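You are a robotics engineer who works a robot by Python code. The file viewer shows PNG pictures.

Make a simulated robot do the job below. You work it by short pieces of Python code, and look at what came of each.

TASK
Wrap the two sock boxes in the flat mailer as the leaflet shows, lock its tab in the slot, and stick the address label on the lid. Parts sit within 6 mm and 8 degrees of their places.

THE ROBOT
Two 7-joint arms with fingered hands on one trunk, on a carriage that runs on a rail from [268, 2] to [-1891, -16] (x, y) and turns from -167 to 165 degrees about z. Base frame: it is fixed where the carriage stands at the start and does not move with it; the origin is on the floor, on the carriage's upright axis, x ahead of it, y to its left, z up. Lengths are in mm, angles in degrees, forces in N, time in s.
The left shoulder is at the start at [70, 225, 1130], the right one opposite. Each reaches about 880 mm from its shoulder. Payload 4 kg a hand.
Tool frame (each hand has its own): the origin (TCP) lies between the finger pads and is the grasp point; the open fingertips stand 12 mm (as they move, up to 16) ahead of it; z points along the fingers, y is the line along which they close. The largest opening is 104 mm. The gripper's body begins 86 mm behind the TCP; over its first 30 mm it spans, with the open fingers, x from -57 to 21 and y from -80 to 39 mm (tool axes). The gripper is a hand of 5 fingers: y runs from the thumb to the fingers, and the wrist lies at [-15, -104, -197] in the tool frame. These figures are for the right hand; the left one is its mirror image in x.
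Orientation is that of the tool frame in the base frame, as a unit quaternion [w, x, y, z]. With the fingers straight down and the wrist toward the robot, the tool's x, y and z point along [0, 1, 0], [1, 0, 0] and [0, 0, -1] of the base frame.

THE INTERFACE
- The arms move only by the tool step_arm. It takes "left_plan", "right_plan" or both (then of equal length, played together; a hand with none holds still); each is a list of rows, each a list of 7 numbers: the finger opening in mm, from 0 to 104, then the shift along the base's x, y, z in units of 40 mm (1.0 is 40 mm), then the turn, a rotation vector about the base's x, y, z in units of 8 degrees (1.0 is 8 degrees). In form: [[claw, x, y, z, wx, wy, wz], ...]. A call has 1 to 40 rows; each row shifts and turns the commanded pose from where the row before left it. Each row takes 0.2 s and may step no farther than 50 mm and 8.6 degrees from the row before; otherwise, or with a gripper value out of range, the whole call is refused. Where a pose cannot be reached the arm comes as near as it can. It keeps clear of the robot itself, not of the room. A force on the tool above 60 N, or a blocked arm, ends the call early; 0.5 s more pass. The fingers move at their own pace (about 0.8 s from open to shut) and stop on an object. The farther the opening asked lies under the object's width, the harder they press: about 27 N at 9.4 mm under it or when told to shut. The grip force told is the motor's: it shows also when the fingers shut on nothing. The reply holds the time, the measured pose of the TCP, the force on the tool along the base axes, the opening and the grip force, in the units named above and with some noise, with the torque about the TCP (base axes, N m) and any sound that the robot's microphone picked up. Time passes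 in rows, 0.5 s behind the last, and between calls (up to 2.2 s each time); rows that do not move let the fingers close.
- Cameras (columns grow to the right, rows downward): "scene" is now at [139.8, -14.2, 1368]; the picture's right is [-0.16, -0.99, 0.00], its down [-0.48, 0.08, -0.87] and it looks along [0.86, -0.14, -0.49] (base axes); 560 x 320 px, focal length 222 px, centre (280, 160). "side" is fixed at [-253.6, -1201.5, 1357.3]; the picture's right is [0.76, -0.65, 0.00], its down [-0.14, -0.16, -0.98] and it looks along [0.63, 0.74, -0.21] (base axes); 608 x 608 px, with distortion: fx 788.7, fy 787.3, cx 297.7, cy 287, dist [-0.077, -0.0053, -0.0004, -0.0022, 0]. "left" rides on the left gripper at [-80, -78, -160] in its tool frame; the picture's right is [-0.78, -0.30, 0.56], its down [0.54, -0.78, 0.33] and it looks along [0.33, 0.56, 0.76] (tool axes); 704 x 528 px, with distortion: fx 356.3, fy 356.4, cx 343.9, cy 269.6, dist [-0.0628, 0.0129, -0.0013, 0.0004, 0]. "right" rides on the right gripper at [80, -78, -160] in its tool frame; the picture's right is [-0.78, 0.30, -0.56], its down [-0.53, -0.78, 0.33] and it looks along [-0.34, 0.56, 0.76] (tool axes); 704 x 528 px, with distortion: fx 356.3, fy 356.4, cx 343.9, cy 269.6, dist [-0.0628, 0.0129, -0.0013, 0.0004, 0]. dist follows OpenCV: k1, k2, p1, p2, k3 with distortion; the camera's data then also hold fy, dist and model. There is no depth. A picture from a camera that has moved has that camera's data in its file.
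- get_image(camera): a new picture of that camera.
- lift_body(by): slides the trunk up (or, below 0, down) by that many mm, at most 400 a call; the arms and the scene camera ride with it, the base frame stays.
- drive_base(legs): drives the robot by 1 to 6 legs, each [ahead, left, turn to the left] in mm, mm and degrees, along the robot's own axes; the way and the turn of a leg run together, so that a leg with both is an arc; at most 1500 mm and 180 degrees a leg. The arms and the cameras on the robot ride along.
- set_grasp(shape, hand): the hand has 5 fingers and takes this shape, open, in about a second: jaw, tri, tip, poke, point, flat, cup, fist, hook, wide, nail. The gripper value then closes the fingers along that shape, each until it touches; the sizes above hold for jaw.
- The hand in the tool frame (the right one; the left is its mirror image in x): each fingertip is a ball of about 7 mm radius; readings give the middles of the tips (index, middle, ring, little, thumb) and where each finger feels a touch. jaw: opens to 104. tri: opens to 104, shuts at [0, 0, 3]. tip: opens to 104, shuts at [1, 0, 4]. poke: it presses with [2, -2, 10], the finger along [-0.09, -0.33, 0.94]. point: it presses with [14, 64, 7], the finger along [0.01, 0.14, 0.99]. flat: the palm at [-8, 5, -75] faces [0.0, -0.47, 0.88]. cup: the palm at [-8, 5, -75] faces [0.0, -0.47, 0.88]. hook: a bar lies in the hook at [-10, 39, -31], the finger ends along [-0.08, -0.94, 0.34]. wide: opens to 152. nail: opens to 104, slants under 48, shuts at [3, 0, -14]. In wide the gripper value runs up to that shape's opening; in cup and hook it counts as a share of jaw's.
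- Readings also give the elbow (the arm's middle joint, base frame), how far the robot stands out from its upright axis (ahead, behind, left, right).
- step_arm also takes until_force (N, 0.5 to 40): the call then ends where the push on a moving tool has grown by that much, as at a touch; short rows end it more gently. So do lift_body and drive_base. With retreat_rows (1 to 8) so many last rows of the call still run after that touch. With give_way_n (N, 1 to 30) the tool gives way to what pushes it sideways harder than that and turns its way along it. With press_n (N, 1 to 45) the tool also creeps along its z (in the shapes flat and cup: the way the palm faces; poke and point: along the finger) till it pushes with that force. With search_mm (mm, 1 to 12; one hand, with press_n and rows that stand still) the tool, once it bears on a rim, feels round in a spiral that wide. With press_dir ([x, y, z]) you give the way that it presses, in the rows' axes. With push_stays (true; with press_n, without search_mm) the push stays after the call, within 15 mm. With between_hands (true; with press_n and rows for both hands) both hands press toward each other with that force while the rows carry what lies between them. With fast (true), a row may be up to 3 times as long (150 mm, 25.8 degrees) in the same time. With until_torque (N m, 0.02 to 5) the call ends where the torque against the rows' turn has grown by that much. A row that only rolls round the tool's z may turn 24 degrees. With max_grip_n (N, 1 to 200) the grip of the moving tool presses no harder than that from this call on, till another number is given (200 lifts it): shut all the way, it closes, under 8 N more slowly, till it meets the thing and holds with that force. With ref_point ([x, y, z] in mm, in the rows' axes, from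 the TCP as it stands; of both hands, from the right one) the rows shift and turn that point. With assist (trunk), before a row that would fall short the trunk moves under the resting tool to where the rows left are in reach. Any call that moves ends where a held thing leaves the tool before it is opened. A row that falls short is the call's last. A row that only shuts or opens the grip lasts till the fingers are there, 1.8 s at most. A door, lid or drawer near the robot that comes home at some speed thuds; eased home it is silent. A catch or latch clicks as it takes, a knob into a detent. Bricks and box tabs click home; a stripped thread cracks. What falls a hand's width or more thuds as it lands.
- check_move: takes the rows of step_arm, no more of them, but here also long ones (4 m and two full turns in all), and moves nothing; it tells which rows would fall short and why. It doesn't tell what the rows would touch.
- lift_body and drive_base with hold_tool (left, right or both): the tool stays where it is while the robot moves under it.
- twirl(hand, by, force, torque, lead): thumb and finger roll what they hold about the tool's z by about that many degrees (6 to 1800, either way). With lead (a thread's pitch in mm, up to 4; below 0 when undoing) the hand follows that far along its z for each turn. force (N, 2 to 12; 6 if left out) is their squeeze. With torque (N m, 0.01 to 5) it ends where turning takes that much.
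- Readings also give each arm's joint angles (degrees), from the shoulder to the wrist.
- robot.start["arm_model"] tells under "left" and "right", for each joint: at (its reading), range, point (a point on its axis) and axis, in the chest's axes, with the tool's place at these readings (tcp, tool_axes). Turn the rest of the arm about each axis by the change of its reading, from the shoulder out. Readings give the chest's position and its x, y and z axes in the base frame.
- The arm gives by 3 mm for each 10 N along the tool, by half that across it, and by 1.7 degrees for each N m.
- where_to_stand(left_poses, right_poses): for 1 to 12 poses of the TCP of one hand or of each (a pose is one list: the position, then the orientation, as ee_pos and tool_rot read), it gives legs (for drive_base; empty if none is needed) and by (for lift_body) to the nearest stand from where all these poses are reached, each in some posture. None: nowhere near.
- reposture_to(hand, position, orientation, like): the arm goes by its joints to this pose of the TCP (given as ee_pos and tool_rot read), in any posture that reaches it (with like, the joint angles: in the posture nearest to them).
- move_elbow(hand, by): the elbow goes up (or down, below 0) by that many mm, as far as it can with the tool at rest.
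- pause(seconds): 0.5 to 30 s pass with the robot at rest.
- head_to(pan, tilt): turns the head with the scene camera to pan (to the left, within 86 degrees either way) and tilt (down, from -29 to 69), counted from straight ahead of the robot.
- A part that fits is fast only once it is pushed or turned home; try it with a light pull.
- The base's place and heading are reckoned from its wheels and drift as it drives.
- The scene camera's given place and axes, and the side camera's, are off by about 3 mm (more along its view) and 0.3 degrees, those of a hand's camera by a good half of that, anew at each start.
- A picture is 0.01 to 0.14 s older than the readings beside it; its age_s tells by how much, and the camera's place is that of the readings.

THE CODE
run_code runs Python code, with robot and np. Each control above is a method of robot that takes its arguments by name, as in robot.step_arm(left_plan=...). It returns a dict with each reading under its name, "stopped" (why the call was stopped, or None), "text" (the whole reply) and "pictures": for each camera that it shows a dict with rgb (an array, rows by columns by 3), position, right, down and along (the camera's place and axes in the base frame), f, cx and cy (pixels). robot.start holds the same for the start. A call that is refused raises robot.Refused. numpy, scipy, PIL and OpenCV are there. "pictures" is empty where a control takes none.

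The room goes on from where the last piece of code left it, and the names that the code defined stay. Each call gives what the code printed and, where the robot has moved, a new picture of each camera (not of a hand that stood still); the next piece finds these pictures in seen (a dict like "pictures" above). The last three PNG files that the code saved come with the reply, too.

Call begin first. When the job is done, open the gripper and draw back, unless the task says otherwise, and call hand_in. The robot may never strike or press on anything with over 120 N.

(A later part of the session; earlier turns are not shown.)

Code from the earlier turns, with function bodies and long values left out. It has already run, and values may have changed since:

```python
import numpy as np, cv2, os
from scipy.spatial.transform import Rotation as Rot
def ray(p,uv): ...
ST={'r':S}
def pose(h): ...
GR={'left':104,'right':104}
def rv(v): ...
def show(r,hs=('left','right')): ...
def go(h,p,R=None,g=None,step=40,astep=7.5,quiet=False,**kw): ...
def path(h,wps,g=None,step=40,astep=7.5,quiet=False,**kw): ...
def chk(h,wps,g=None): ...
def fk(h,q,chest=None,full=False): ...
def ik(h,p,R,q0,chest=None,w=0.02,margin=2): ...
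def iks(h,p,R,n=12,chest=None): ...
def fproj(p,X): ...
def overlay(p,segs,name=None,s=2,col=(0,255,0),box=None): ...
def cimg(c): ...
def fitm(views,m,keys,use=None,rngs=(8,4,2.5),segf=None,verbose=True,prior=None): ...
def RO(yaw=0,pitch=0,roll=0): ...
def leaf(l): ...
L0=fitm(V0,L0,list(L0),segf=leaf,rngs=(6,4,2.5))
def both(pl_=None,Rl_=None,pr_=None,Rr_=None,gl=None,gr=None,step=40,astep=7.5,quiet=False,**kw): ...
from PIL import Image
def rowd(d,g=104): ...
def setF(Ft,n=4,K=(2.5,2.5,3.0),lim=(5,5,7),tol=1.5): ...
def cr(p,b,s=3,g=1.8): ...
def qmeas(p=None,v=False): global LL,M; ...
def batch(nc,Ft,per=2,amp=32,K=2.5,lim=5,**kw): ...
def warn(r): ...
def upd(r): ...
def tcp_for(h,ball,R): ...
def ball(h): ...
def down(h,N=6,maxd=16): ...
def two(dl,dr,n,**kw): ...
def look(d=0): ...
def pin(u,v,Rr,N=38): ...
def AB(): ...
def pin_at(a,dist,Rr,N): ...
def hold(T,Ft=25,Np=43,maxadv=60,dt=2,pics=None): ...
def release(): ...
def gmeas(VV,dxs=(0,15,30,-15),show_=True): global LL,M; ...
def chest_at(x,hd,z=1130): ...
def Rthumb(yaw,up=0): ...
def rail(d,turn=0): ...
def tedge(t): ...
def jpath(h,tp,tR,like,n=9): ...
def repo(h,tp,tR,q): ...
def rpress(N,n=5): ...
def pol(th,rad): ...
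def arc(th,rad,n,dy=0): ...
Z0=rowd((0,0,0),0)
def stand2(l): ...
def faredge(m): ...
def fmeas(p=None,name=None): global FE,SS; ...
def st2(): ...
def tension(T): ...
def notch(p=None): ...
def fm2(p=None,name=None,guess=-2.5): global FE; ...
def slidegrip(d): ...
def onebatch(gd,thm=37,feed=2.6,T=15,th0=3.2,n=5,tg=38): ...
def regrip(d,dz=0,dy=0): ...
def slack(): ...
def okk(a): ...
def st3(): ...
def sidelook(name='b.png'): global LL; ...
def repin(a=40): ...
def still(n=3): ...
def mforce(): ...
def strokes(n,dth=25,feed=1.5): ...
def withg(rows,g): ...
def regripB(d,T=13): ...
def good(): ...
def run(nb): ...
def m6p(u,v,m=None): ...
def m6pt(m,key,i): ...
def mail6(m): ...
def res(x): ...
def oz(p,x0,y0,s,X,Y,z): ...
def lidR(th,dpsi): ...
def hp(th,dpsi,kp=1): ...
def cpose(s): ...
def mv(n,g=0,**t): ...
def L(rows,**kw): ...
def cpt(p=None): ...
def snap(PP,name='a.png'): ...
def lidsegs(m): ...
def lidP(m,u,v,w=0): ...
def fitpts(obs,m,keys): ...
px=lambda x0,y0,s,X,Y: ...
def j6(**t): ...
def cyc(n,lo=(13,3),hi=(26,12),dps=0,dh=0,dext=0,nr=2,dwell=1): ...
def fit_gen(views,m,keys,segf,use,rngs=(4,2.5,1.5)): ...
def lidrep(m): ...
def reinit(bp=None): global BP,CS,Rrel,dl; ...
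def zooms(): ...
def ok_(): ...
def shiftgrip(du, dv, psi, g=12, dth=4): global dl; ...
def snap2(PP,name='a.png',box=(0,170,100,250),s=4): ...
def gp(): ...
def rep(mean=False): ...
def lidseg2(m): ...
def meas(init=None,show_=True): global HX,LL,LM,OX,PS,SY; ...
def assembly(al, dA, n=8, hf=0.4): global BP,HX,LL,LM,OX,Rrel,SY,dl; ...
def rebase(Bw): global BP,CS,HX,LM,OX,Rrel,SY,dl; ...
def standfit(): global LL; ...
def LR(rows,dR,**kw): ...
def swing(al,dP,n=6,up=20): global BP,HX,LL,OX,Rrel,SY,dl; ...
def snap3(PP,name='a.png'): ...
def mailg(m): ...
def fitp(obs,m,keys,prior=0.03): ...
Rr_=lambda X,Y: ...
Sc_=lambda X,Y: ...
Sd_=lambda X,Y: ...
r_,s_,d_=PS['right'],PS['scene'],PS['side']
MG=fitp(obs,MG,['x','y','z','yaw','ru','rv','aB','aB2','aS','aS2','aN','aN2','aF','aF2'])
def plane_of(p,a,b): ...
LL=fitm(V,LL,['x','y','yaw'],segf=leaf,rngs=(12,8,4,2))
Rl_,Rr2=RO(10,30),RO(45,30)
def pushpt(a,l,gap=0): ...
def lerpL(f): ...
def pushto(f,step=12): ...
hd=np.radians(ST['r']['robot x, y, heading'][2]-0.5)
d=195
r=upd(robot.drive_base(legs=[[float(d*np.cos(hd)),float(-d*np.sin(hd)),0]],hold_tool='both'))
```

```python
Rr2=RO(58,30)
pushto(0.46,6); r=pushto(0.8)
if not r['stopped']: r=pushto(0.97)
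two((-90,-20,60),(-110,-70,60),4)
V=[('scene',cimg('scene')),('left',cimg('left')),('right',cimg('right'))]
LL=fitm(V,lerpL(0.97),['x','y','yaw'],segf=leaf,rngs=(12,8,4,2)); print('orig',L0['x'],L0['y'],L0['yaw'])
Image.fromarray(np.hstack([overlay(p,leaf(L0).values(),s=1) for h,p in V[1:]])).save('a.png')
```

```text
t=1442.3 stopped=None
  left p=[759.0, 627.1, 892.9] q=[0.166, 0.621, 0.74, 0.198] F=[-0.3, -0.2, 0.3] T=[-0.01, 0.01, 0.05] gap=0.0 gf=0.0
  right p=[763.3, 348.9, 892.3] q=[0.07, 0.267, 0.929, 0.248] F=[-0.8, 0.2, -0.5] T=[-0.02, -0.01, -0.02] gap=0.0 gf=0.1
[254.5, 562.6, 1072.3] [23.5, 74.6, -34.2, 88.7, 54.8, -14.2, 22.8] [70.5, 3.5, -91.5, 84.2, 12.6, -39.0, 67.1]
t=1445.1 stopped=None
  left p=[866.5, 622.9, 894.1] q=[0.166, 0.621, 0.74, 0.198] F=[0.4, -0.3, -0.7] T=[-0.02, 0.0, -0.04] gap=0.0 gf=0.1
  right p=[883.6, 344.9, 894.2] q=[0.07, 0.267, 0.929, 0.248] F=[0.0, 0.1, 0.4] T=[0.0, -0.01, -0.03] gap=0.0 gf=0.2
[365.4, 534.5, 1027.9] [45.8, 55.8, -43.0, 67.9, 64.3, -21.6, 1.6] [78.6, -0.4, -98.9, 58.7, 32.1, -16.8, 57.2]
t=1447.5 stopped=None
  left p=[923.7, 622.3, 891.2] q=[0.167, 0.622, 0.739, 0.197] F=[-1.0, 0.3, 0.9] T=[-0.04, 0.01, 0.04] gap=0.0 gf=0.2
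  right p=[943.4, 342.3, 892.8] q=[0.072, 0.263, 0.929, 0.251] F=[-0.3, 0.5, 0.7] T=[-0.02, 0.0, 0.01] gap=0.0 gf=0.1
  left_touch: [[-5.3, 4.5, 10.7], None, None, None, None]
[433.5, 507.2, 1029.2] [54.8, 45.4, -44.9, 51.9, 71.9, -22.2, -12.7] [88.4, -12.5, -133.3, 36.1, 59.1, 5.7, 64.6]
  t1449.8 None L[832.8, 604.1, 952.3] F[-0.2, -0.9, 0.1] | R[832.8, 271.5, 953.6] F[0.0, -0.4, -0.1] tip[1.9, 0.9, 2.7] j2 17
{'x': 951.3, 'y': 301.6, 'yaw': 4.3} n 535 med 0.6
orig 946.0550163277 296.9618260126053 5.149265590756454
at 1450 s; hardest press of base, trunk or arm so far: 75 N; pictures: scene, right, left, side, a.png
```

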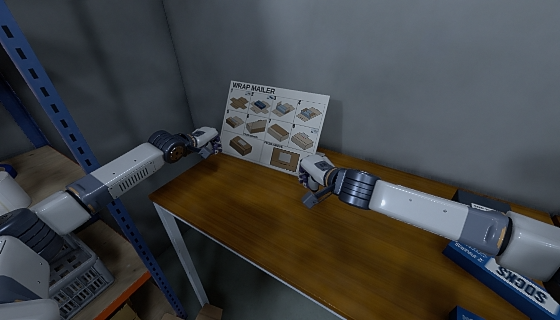

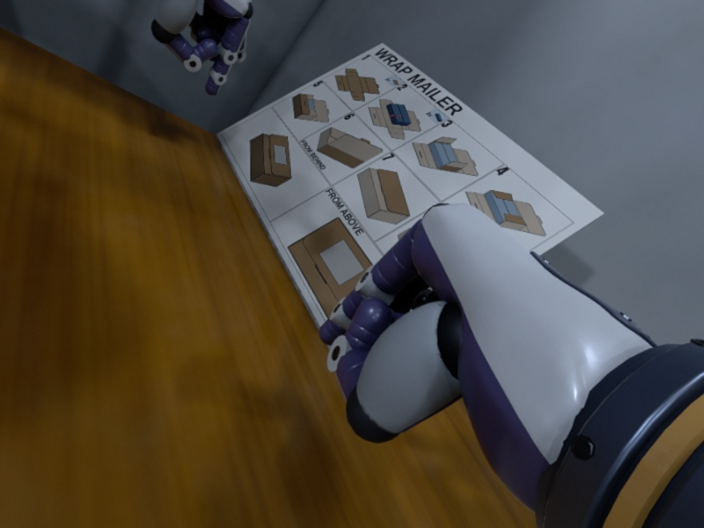

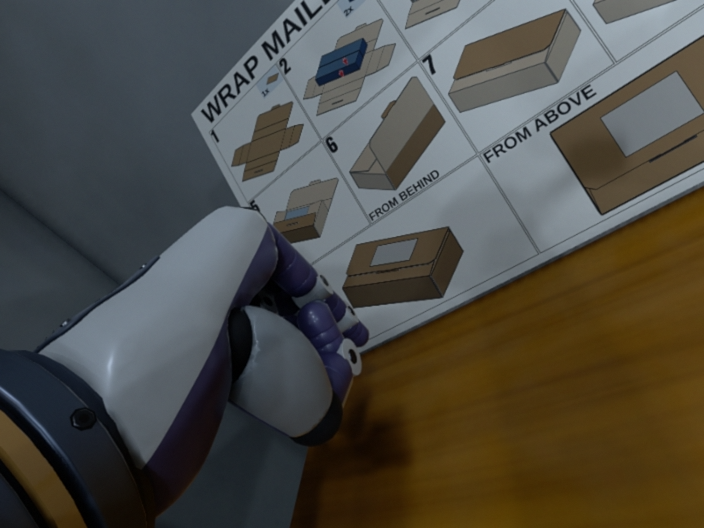

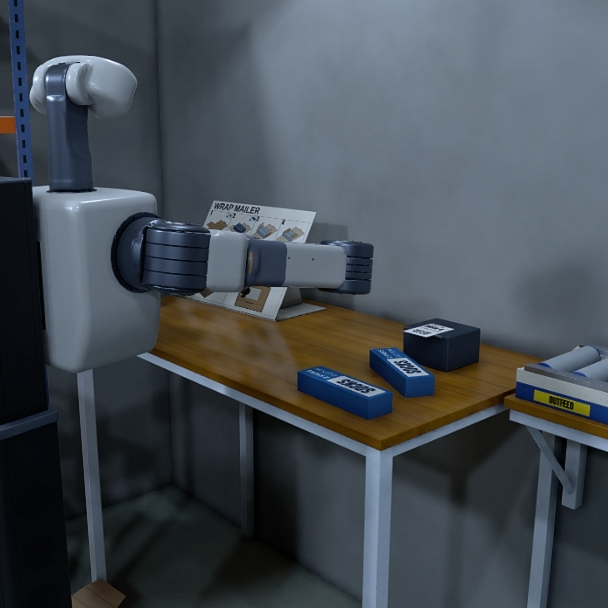

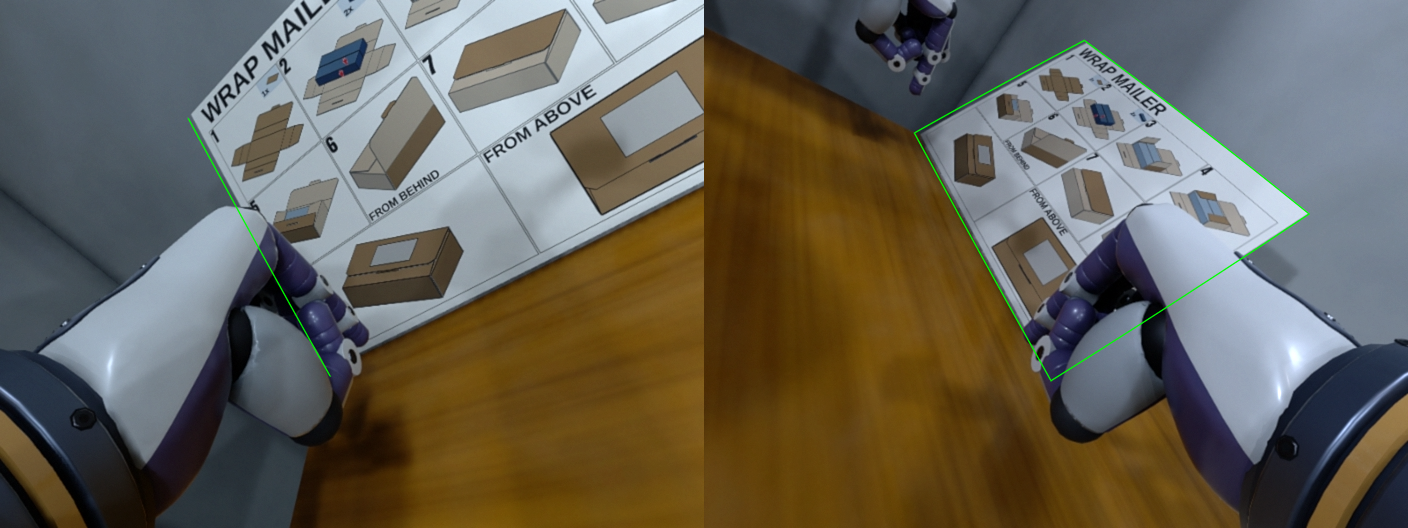

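```python
def lidframe(m):
    sg=mailg(m); a,b=sg['Bdn']; v=(b-a)/np.linalg.norm(b-a); u=sg['Bc1'][0]-sg['Bc1'][1]; u/=np.linalg.norm(u); return a,u,v,np.cross(u,v)
def Rover(u,v,n,beta):
    b=np.radians(beta); z=u*np.cos(b)-n*np.sin(b); y=-n*np.cos(b)-u*np.sin(b); return np.c_[np.cross(y,z),y,z]
a_,u_,v_,n_=lidframe(MG); RG=Rover(u_,v_,n_,18); PG=a_+46*v_+28*u_; print(PG,RG)
for cx,hd,cz in [(-100,12,560),(-100,30,560),(-200,30,560),(0,30,560)]:
    ch=(np.array([cx,0,cz],float),rv([0,0,hd])); print(cx,hd,cz)
    for mg,q,el in iks('left',PG,RG,n=14,chest=ch)[:5]: print('  ',round(mg),q.round(0),el.round(0))
RT=Rover(np.array([1.,0,0]),np.array([0,1.,0]),np.array([0,0,1.]),18)
for cx,hd,cz in [(-50,12,1250),(-100,0,1200)]:
    ch=(np.array([cx,0,cz],float),rv([0,0,hd])); print('table',cx,hd,cz)
    for mg,q,el in iks('left',(585,260,866),RT,n=14,chest=ch)[:5]: print('  ',round(mg),q.round(0),el.round(0))
```

```text
[319.7 711.6  89.7] [[ 0.3 -0.3  0.9]
 [-0.9  0.1  0.4]
 [-0.2 -0.9 -0.2]]
-100 12 560
   47 [  52.   68. -100.   70.   17.  -17. -108.] [-33. 559. 468.]
   36 [  28.   67.  -64.   70.   31.  -21. -136.] [-65. 550. 431.]
   34 [ 18.  11.  48.  70.  14. -55. 126.] [ 19. 335. 250.]
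   32 [ 11.  19.  33.  70.  22. -51. 140.] [-30. 370. 251.]
   21 [   5.   54.  -18.   70. -143.   31.    9.] [-98. 506. 355.]
-100 30 560
   29 [  53.   43.  -85.   55. -135.   22.   25.] [-77. 524. 404.]
   27 [  43.   41.  -63.   55. -137.   28.   11.] [-91. 506. 370.]
   24 [  38.   38.  -51.   55. -140.   32.    3.] [-94. 492. 350.]
   14 [  51.   43.  -81.   55.   45.  -24. -158.] [-81. 520. 397.]
   13 [  64.   -9.  109.   56.  151.   40. -105.] [128. 349. 407.]
-200 30 560
0 30 560
   31 [ 17.   8.  28.  73.  19. -55. 127.] [ 15. 338. 244.]
   23 [  22.   51.  -42.   73. -141.   31.    7.] [-95. 500. 358.]
   20 [  34.   56.  -64.   73. -144.   25.   23.] [-84. 527. 397.]
   20 [  12.   38.  -14.   73. -144.   40.  -14.] [-88. 447. 300.]
   16 [  11.   28.    1.   73. -148.   46.  -28.] [-65. 407. 269.]
table -50 12 1250
   48 [  60.   32.  -85.   86.   36.  -55. -124.] [ 193.  447. 1102.]
   40 [  52.   30.  -72.   86.   32.  -59. -132.] [ 176.  437. 1067.]
   37 [  48.   29.  -66.   86.   30.  -61. -135.] [ 168.  429. 1050.]
   34 [  45.   28.  -62.   86.   29.  -62. -138.] [ 163.  422. 1039.]
   20 [  61.   32.  -86.   86. -144.   54.   57.] [ 194.  448. 1105.]
table -100 0 1200
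   52 [  73.   46.  -95.   91.   45.  -52. -117.] [ 209.  456. 1124.]
   40 [  51.   43.  -63.   91.   37.  -63. -132.] [ 179.  444. 1044.]
   24 [  59.   45.  -74.   91. -140.   60.   53.] [ 189.  452. 1072.]
   23 [  34.   31.  -34.   91.   26.  -73. -149.] [151. 391. 964.]
   20 [  49.   42.  -59.   91. -144.   65.   46.] [ 175.  440. 1033.]
at 1450 s; hardest press of base, trunk or arm so far: 75 N; pictures: none, as the robot has not moved
```

```python
r=both((740,520,1000),RO(10,30),(720,-30,1020),RO(30,25)); print(r['left_joint angles'],r['right_joint angles'])
rail(-350)
upd(robot.set_grasp(shape='jaw',hand='left')); GR['left']=50
q=np.array(ST['r']['left_joint angles']); print(q)
tp=np.array([250,560,900.]); q1=jpath('left',tp,RG,[52,60,-95,80,20,-25,-110],n=7)
pl,Rl=pose('left'); w=np.degrees(Rot.from_matrix(RG@Rl.T).as_rotvec()); print(w,np.linalg.norm(w))
```

```text
!! right hand out of reach, approached as far as the arm can: row 9 (row 9: joint 4 at its end (1 is at the shoulder); short by 28.0 mm and 2.0 degrees)
t=1452.6 stopped=None
  left p=[740.5, 518.8, 998.4] q=[0.167, 0.622, 0.74, 0.197] F=[-0.3, -0.3, 0.2] T=[0.0, -0.01, 0.03] gap=0.0 gf=0.0
  right p=[732.0, -2.4, 1014.6] q=[0.104, 0.47, 0.855, 0.192] F=[0.0, -0.2, -0.1] T=[-0.02, 0.01, 0.01] gap=0.0 gf=0.0
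[26.9, 83.1, -29.8, 115.1, 37.1, -34.6, 51.7] [82.3, 56.9, -84.0, 143.7, 28.1, -70.2, 75.5]
None [-95.9, -3.6, 11.5] [-94.5, -1.2, 1156.9]
[ 26.9  83.1 -29.8 115.   37.1 -34.6  51.7]
from [ 26.9  83.1 -29.8 115.   37.1 -34.6  51.7] to [  57.   99.  -85.  131.   30.  -51. -119.] 0.0 0.0
0.0 [402. 514. 999.] elbow [ -99.  571. 1120.] wrist [ 263.  505. 1097.] cam [ 270.  410. 1099.]
0.17 [375. 529. 969.] elbow [-104.  571. 1134.] wrist [ 251.  497. 1080.] cam [ 234.  413. 1037.]
0.33 [348. 549. 950.] elbow [-113.  571. 1146.] wrist [ 235.  492. 1063.] cam [190. 443. 995.]
0.5 [322. 564. 939.] elbow [-123.  570. 1157.] wrist [ 214.  489. 1047.] cam [148. 486. 978.]
0.67 [299. 572. 931.] elbow [-136.  567. 1167.] wrist [ 191.  487. 1030.] cam [117. 528. 986.]
0.83 [276. 570. 919.] elbow [-150.  564. 1174.] wrist [ 165.  485. 1015.] cam [ 103.  557. 1008.]
1.0 [250. 560. 900.] elbow [-166.  559. 1178.] wrist [ 138.  482. 1001.] cam [ 105.  567. 1031.]
[-131.1  -44.6  105.8] 174.23938007172453
at 1456 s; hardest press of base, trunk or arm so far: 75 N; pictures: scene, right, left, side
```

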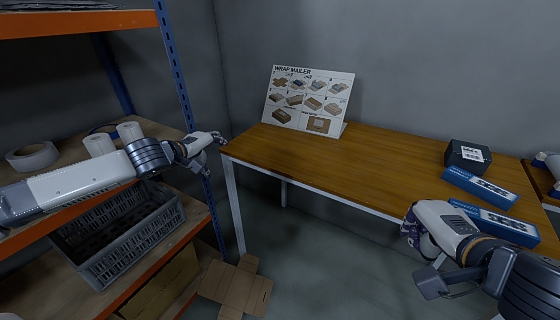

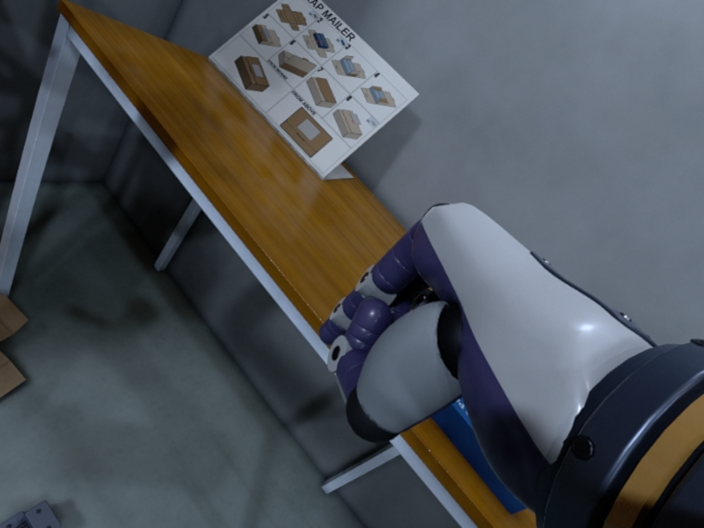

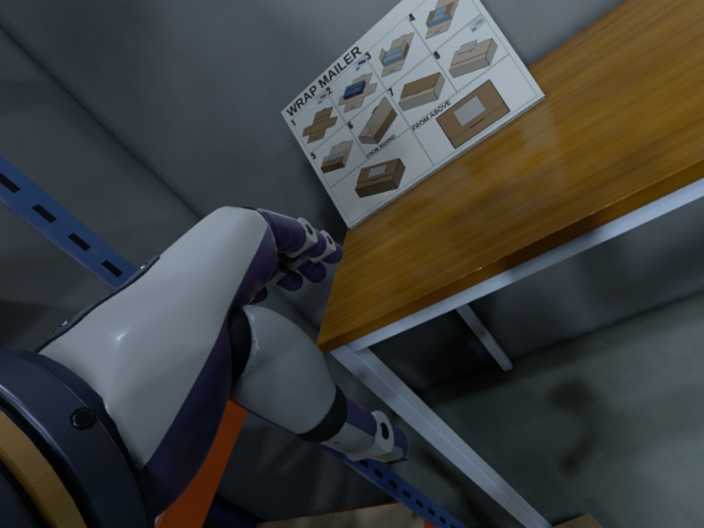

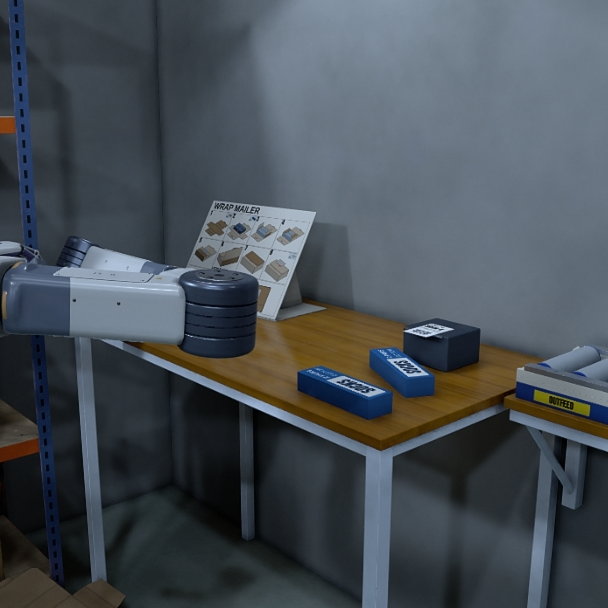

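```python
def jgo(h,tp,tR,like,n=6,**kw):
    q0=np.array(ST['r'][h+'_joint angles'],float); q1,e,a=ik(h,np.array(tp,float),tR,like); assert e<2 and a<1,(e,a)
    w=[fk(h,q0+(q1-q0)*t) for t in np.linspace(0,1,n+1)[1:-1]]+[(np.array(tp,float),tR)]
    print('to',q1.round(0),[x[0].round(0) for x in w]); r=path(h,w,**kw); print(r[h+'_joint angles'],r[h+'_elbow']); return r
jgo('left',(300,560,800),RG,[50,60,-90,90,20,-30,-115])
r=upd(robot.lift_body(by=-380)); print(r['stopped'],r['chest position'],r['left_ee_pos'],r['right_ee_pos'])
upd(robot.head_to(pan=40,tilt=50))
```

```text
to [  50.   83.  -89.  115.   17.  -49. -108.] [array([383., 533., 947.]), array([362., 552., 907.]), array([345., 566., 878.]), array([330., 573., 853.]), array([317., 570., 829.]), array([300., 560., 800.])]
t=1463.2 stopped=None
  left p=[299.3, 559.3, 801.3] q=[-0.547, 0.592, -0.519, 0.283] F=[0.7, -0.4, 0.4] T=[0.02, 0.01, 0.01] gap=50.2 gf=0.1
[27.7, 82.0, -64.1, 115.5, 18.0, -49.9, -112.4] [-100.3, 566.7, 1103.0]
None [-93.7, -0.6, 777.1] [299.8, 559.5, 422.1] [388.7, -9.0, 635.3]
at 1470 s; hardest press of base, trunk or arm so far: 75 N; pictures: scene, right, left, side
```

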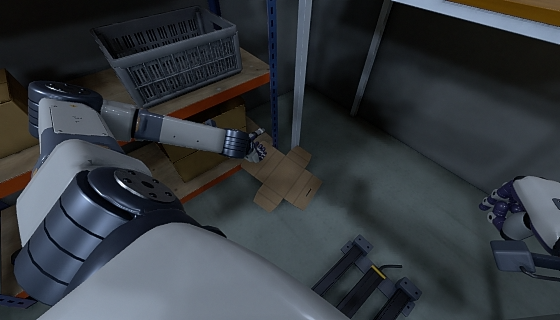

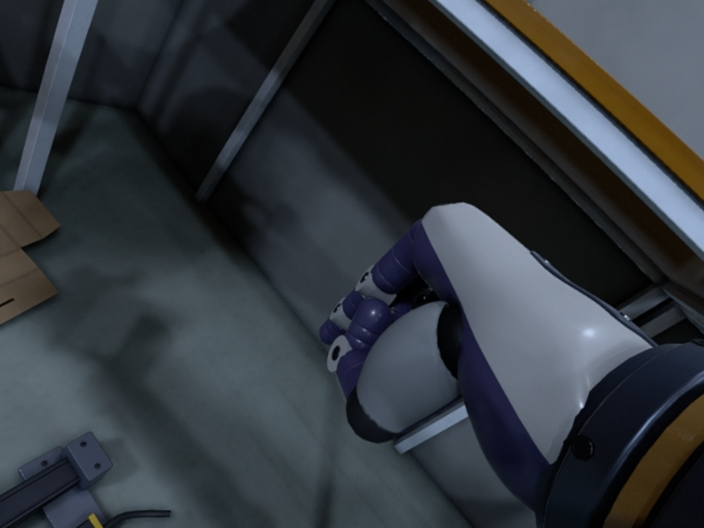

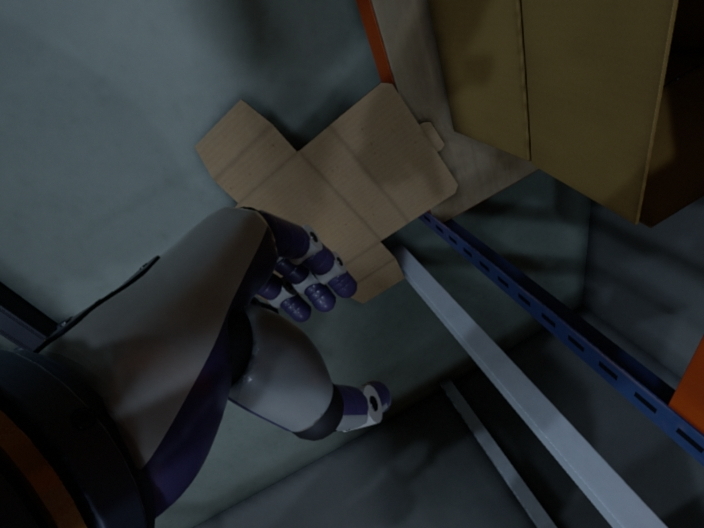

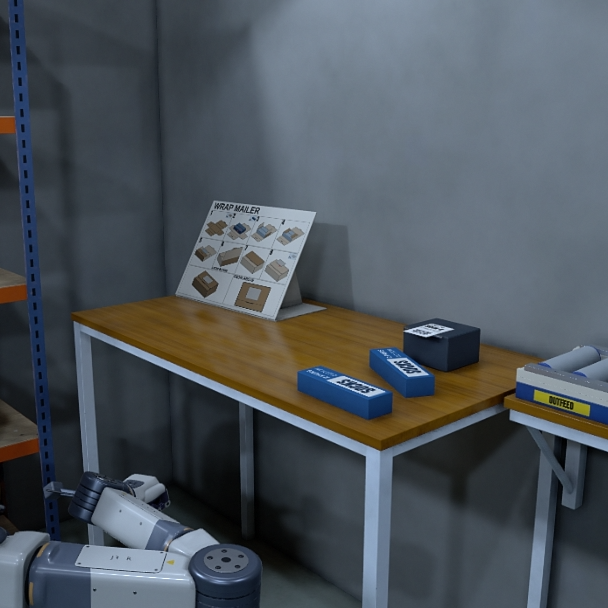

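```python
V1=[('left',cimg('left')),('scene',cimg('scene'))]
r=go('left',(215,640,440),RG); print(r['left_joint angles'],r['left_elbow'])
r=upd(robot.lift_body(by=-215)); print(r['stopped'],r['chest position'],r['left_ee_pos'],r['right_ee_pos'])
V1+=[('left',cimg('left')),('scene',cimg('scene'))]
keys=['x','y','z','yaw','ru','rv','aB','aB2','aS','aN','aN2']
useg=lambda k:k[0] in 'BN' or k in('Sc0','Swn','Swf','Fc0','Fwl','Fwr')
MG=fitm(V1,MG,keys,useg,rngs=(10,6,3,2),segf=mailg)
a_,u_,v_,n_=lidframe(MG); print(a_,u_,v_,n_)
Image.fromarray(np.hstack([overlay(p,mailg(MG).values(),s=1) for h,p in (V1[0],V1[2])])).save('a.png')
```

```text
t=1471.6 stopped=None
  left p=[214.2, 642.6, 440.2] q=[-0.547, 0.592, -0.519, 0.285] F=[0.1, 0.9, -0.8] T=[0.05, 0.02, -0.02] gap=50.2 gf=0.1
[24.1, 100.0, -70.9, 114.0, 10.8, -29.3, -100.7] [-149.6, 563.6, 816.0]
None [-93.6, -0.6, 564.8] [213.9, 642.5, 226.5] [388.9, -8.8, 419.7]
{'x': 437.8, 'y': 581.6, 'z': 53.2, 'yaw': 17.6, 'ru': 11.6, 'rv': -4.7, 'aB': 2.2, 'aB2': 11.9, 'aS': 12.8, 'aN': -8.4, 'aN2': 14.4} n 906 med 0.34
[304.6 662.4  70.8] [1.  0.3 0.1] [-0.3  0.9  0.4] [ 0.1 -0.4  0.9]
at 1475 s; hardest press of base, trunk or arm so far: 75 N; pictures: scene, right, left, side, a.png
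```

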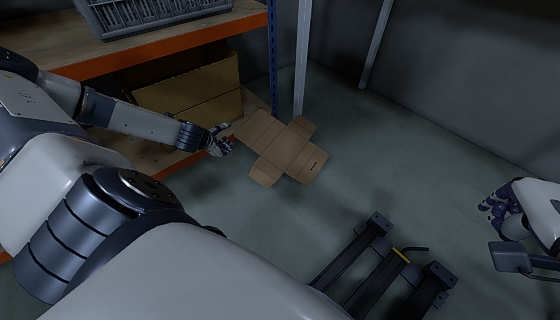

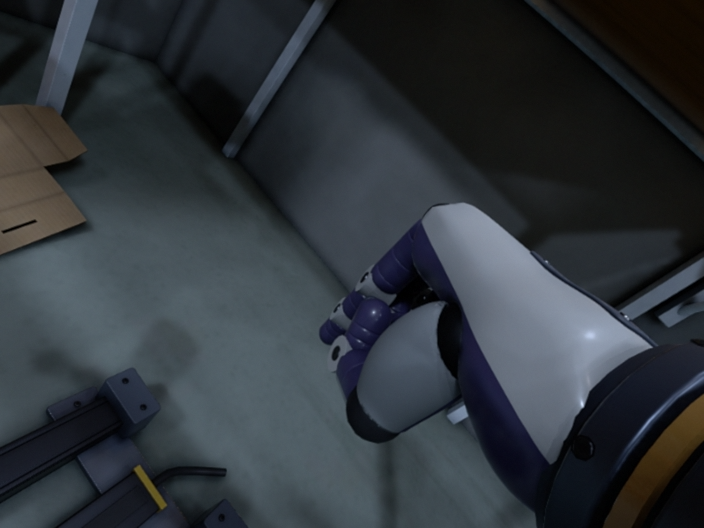

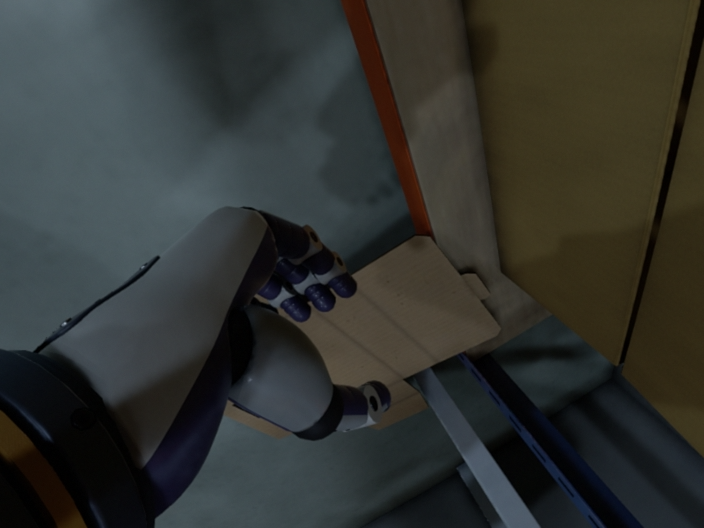

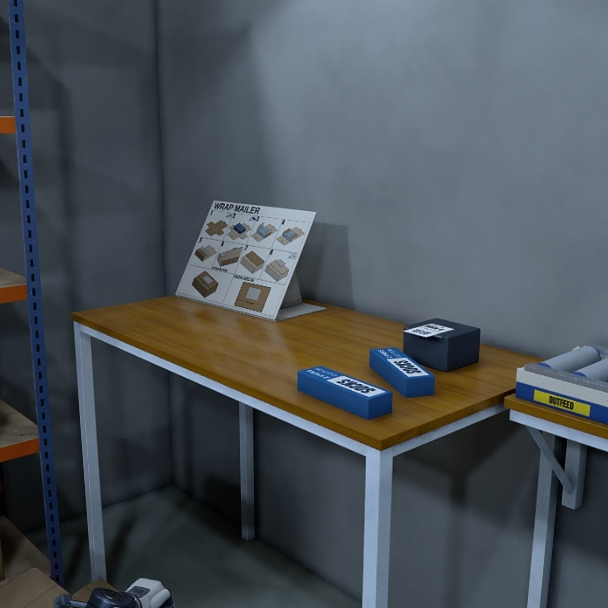

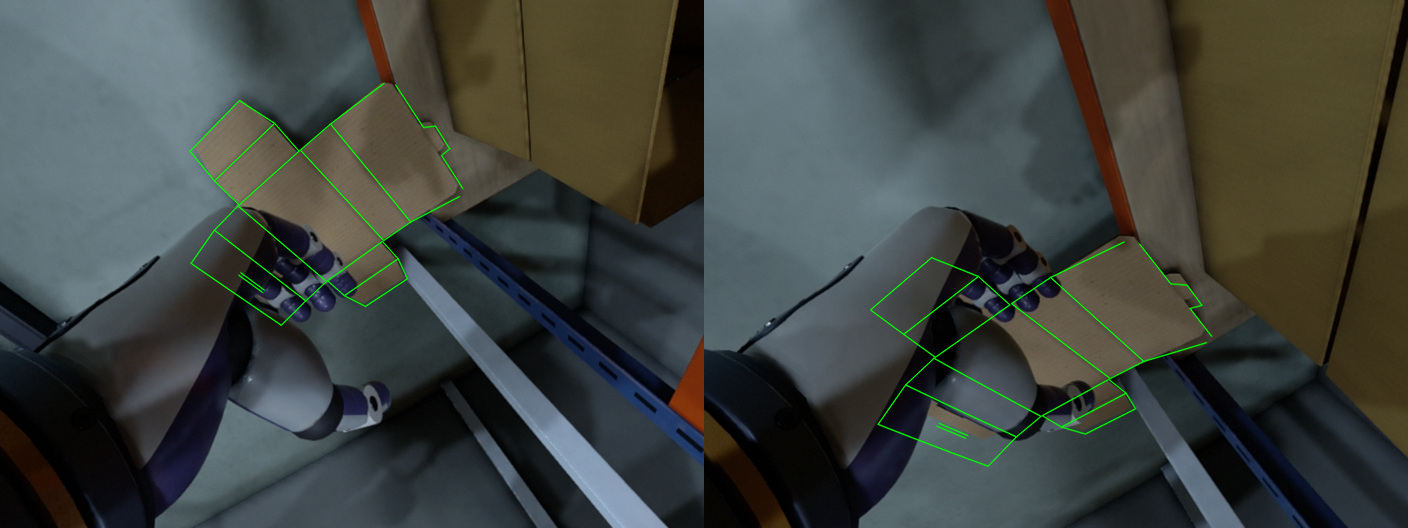

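```python
def tri(obs):
    A=np.zeros((3,3));b=np.zeros(3)
    for p,uv in obs:
        o,d=ray(p,uv); d=d/np.linalg.norm(d); Q=np.eye(3)-np.outer(d,d); A+=Q; b+=Q@o
    X=np.linalg.solve(A,b); return X,[float(np.linalg.norm(fproj(p,[X])[0]-uv).round(1)) for p,uv in obs]
l1,l2=V1[0][1],V1[2][1]
print(tri([(l1,(382,83)),(l2,(415,237)),(r_,Rr_(68,150))]),tri([(l1,(331,124)),(r_,Rr_(100,293)),(s_,Sc_(1067,433))]),tri([(l1,(456,191)),(l2,(499,333)),(r_,Rr_(456,102))]))
a_=np.array([306,661,76.]); u_=np.array([0.954,0.292,0.063]); v_=np.array([-0.30,0.92,0.26]); v_-=u_*(v_@u_); v_/=np.linalg.norm(v_); n_=np.cross(u_,v_)
RG=Rover(u_,v_,n_,18); PG=a_+45*v_+28*u_
chk('left',[(PG-75*u_+40*n_-15*v_,RG),(PG-55*u_,RG),(PG,RG)])
r=path('left',[(PG-75*u_+40*n_-15*v_,RG),(PG-55*u_,RG)],g=50,step=25); print(r['left_joint angles'],r['left_elbow'])
Image.fromarray(cr(cimg('left'),(150,100,650,500),s=2.4,g=2.5)).save('a.png'); Image.fromarray(cr(cimg('scene'),(170,80,340,200),s=8,g=2.2)).save('b.png')
```

```text
(array([281.5, 738. ,  97.9]), [0.1, 1.4, 0.5]) (array([308.9, 662.4,  75.9]), [3.6, 1.1, 0.9]) (array([475.6, 800. , 111. ]), [0.8, 0.7, 0.2])
every row is in reach
left fingertips at the last pose, as now bent (base frame): [[311.0, 723.0, 59.0], [316.0, 708.0, 55.0], [317.0, 692.0, 51.0], [310.0, 674.0, 48.0], [333.0, 707.0, 119.0]]
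t=1476.6 stopped=None
  left p=[268.9, 692.3, 85.9] q=[-0.55, 0.587, -0.526, 0.275] F=[-0.2, 0.1, -0.2] T=[0.04, 0.01, 0.0] gap=50.2 gf=0.1
[25.2, 74.5, -73.3, 80.4, 5.3, -21.2, -104.5] [-82.9, 560.4, 465.5]
at 1477 s; hardest press of base, trunk or arm so far: 75 N; pictures: scene, left, side, a.png, b.png
```

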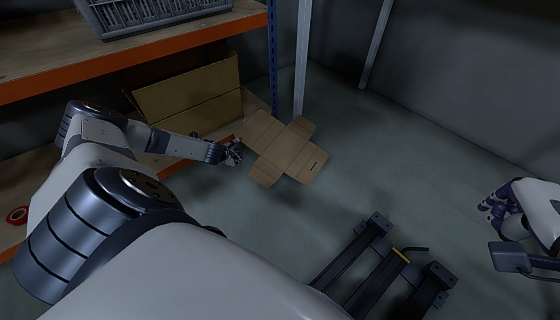

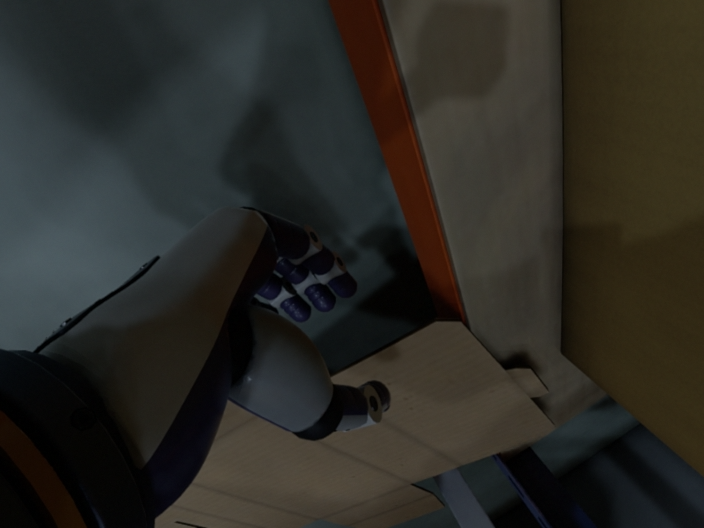

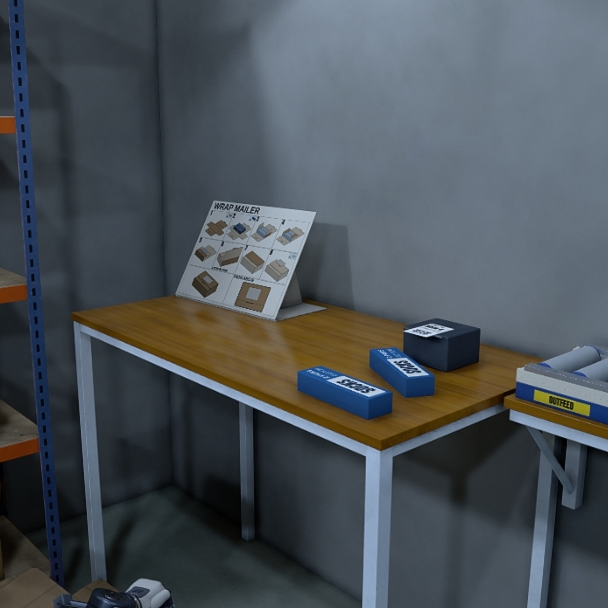

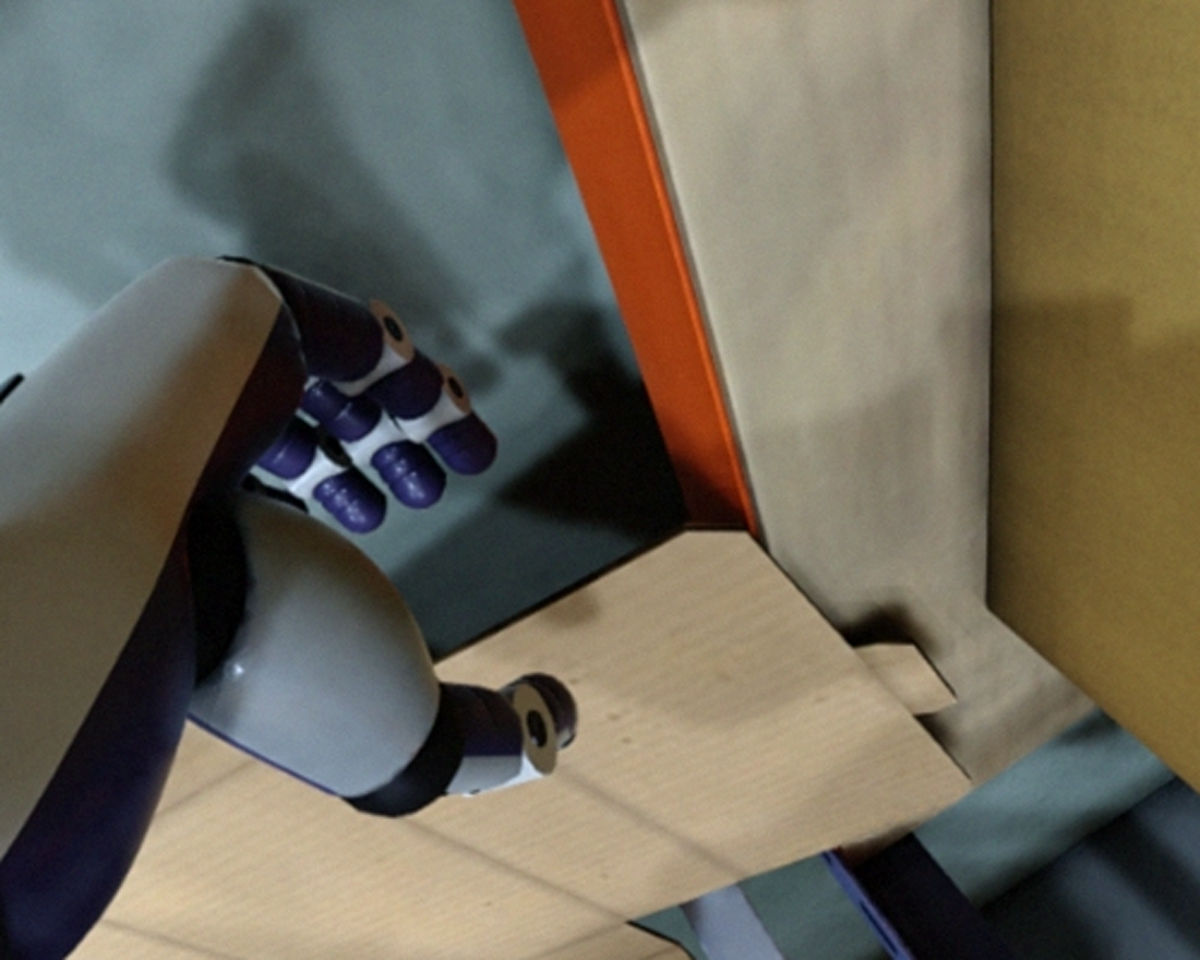

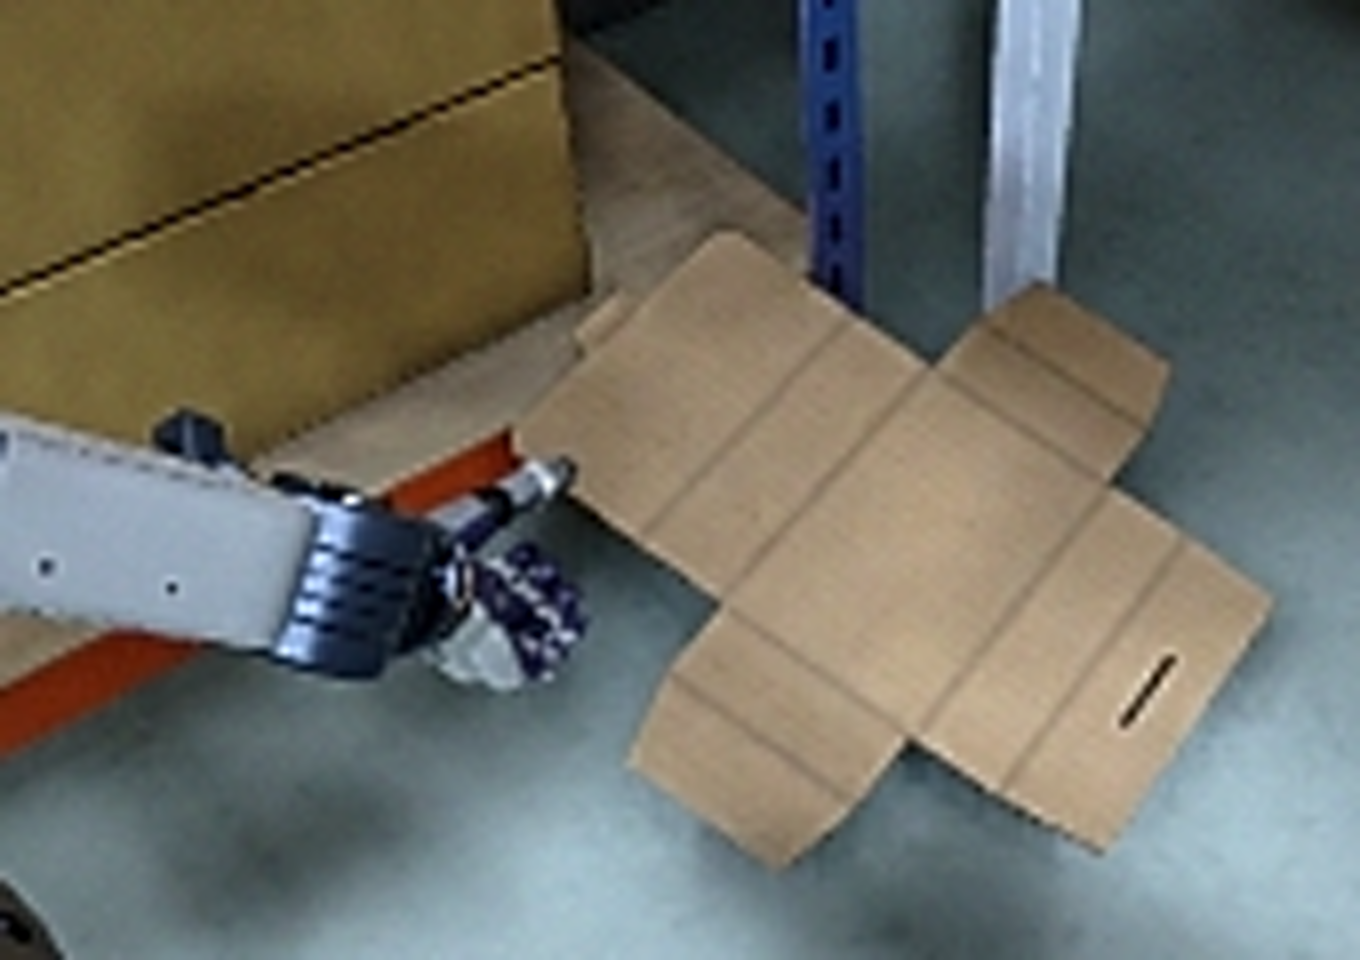

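```python
r=go('left',PG+3*u_,RG,g=50,step=8,until_force=4)
if not r['stopped']:
    r=upd(robot.step_arm(left_plan=[rowd((0,0,0),25),rowd((0,0,0),8),Z0,Z0])); GR['left']=0; show(r,('left',)); print(r['left_fingertips'])
Image.fromarray(cr(cimg('left'),(150,100,650,500),s=2.4,g=2.5)).save('a.png'); Image.fromarray(cr(cimg('scene'),(170,80,340,200),s=8,g=2.2)).save('b.png')
```

```text
t=1479.4 stopped=None
  left p=[321.7, 712.6, 90.7] q=[-0.553, 0.584, -0.526, 0.274] F=[-1.0, 0.1, -0.8] T=[-0.04, 0.0, -0.01] gap=50.2 gf=0.0
t=1481.9 stopped=None
  left p=[322.3, 713.6, 91.2] q=[-0.558, 0.584, -0.524, 0.27] F=[-1.3, -3.2, 2.7] T=[0.2, -0.04, 0.02] gap=5.6 gf=26.8
  left_touch: [[-8.5, 2.2, 1.0], [10.0, 2.4, 1.4], [27.9, 0.8, -1.0], [42.8, 4.9, -13.5], [-1.4, -0.5, 1.5]]
[[-8.4, 6.0, 2.4], [10.0, 7.3, 2.1], [28.1, 7.0, 0.0], [43.3, 10.3, -12.0], [-1.4, -6.0, 1.3]]
at 1482 s; hardest press of base, trunk or arm so far: 75 N; pictures: scene, left, side, a.png, b.png
```

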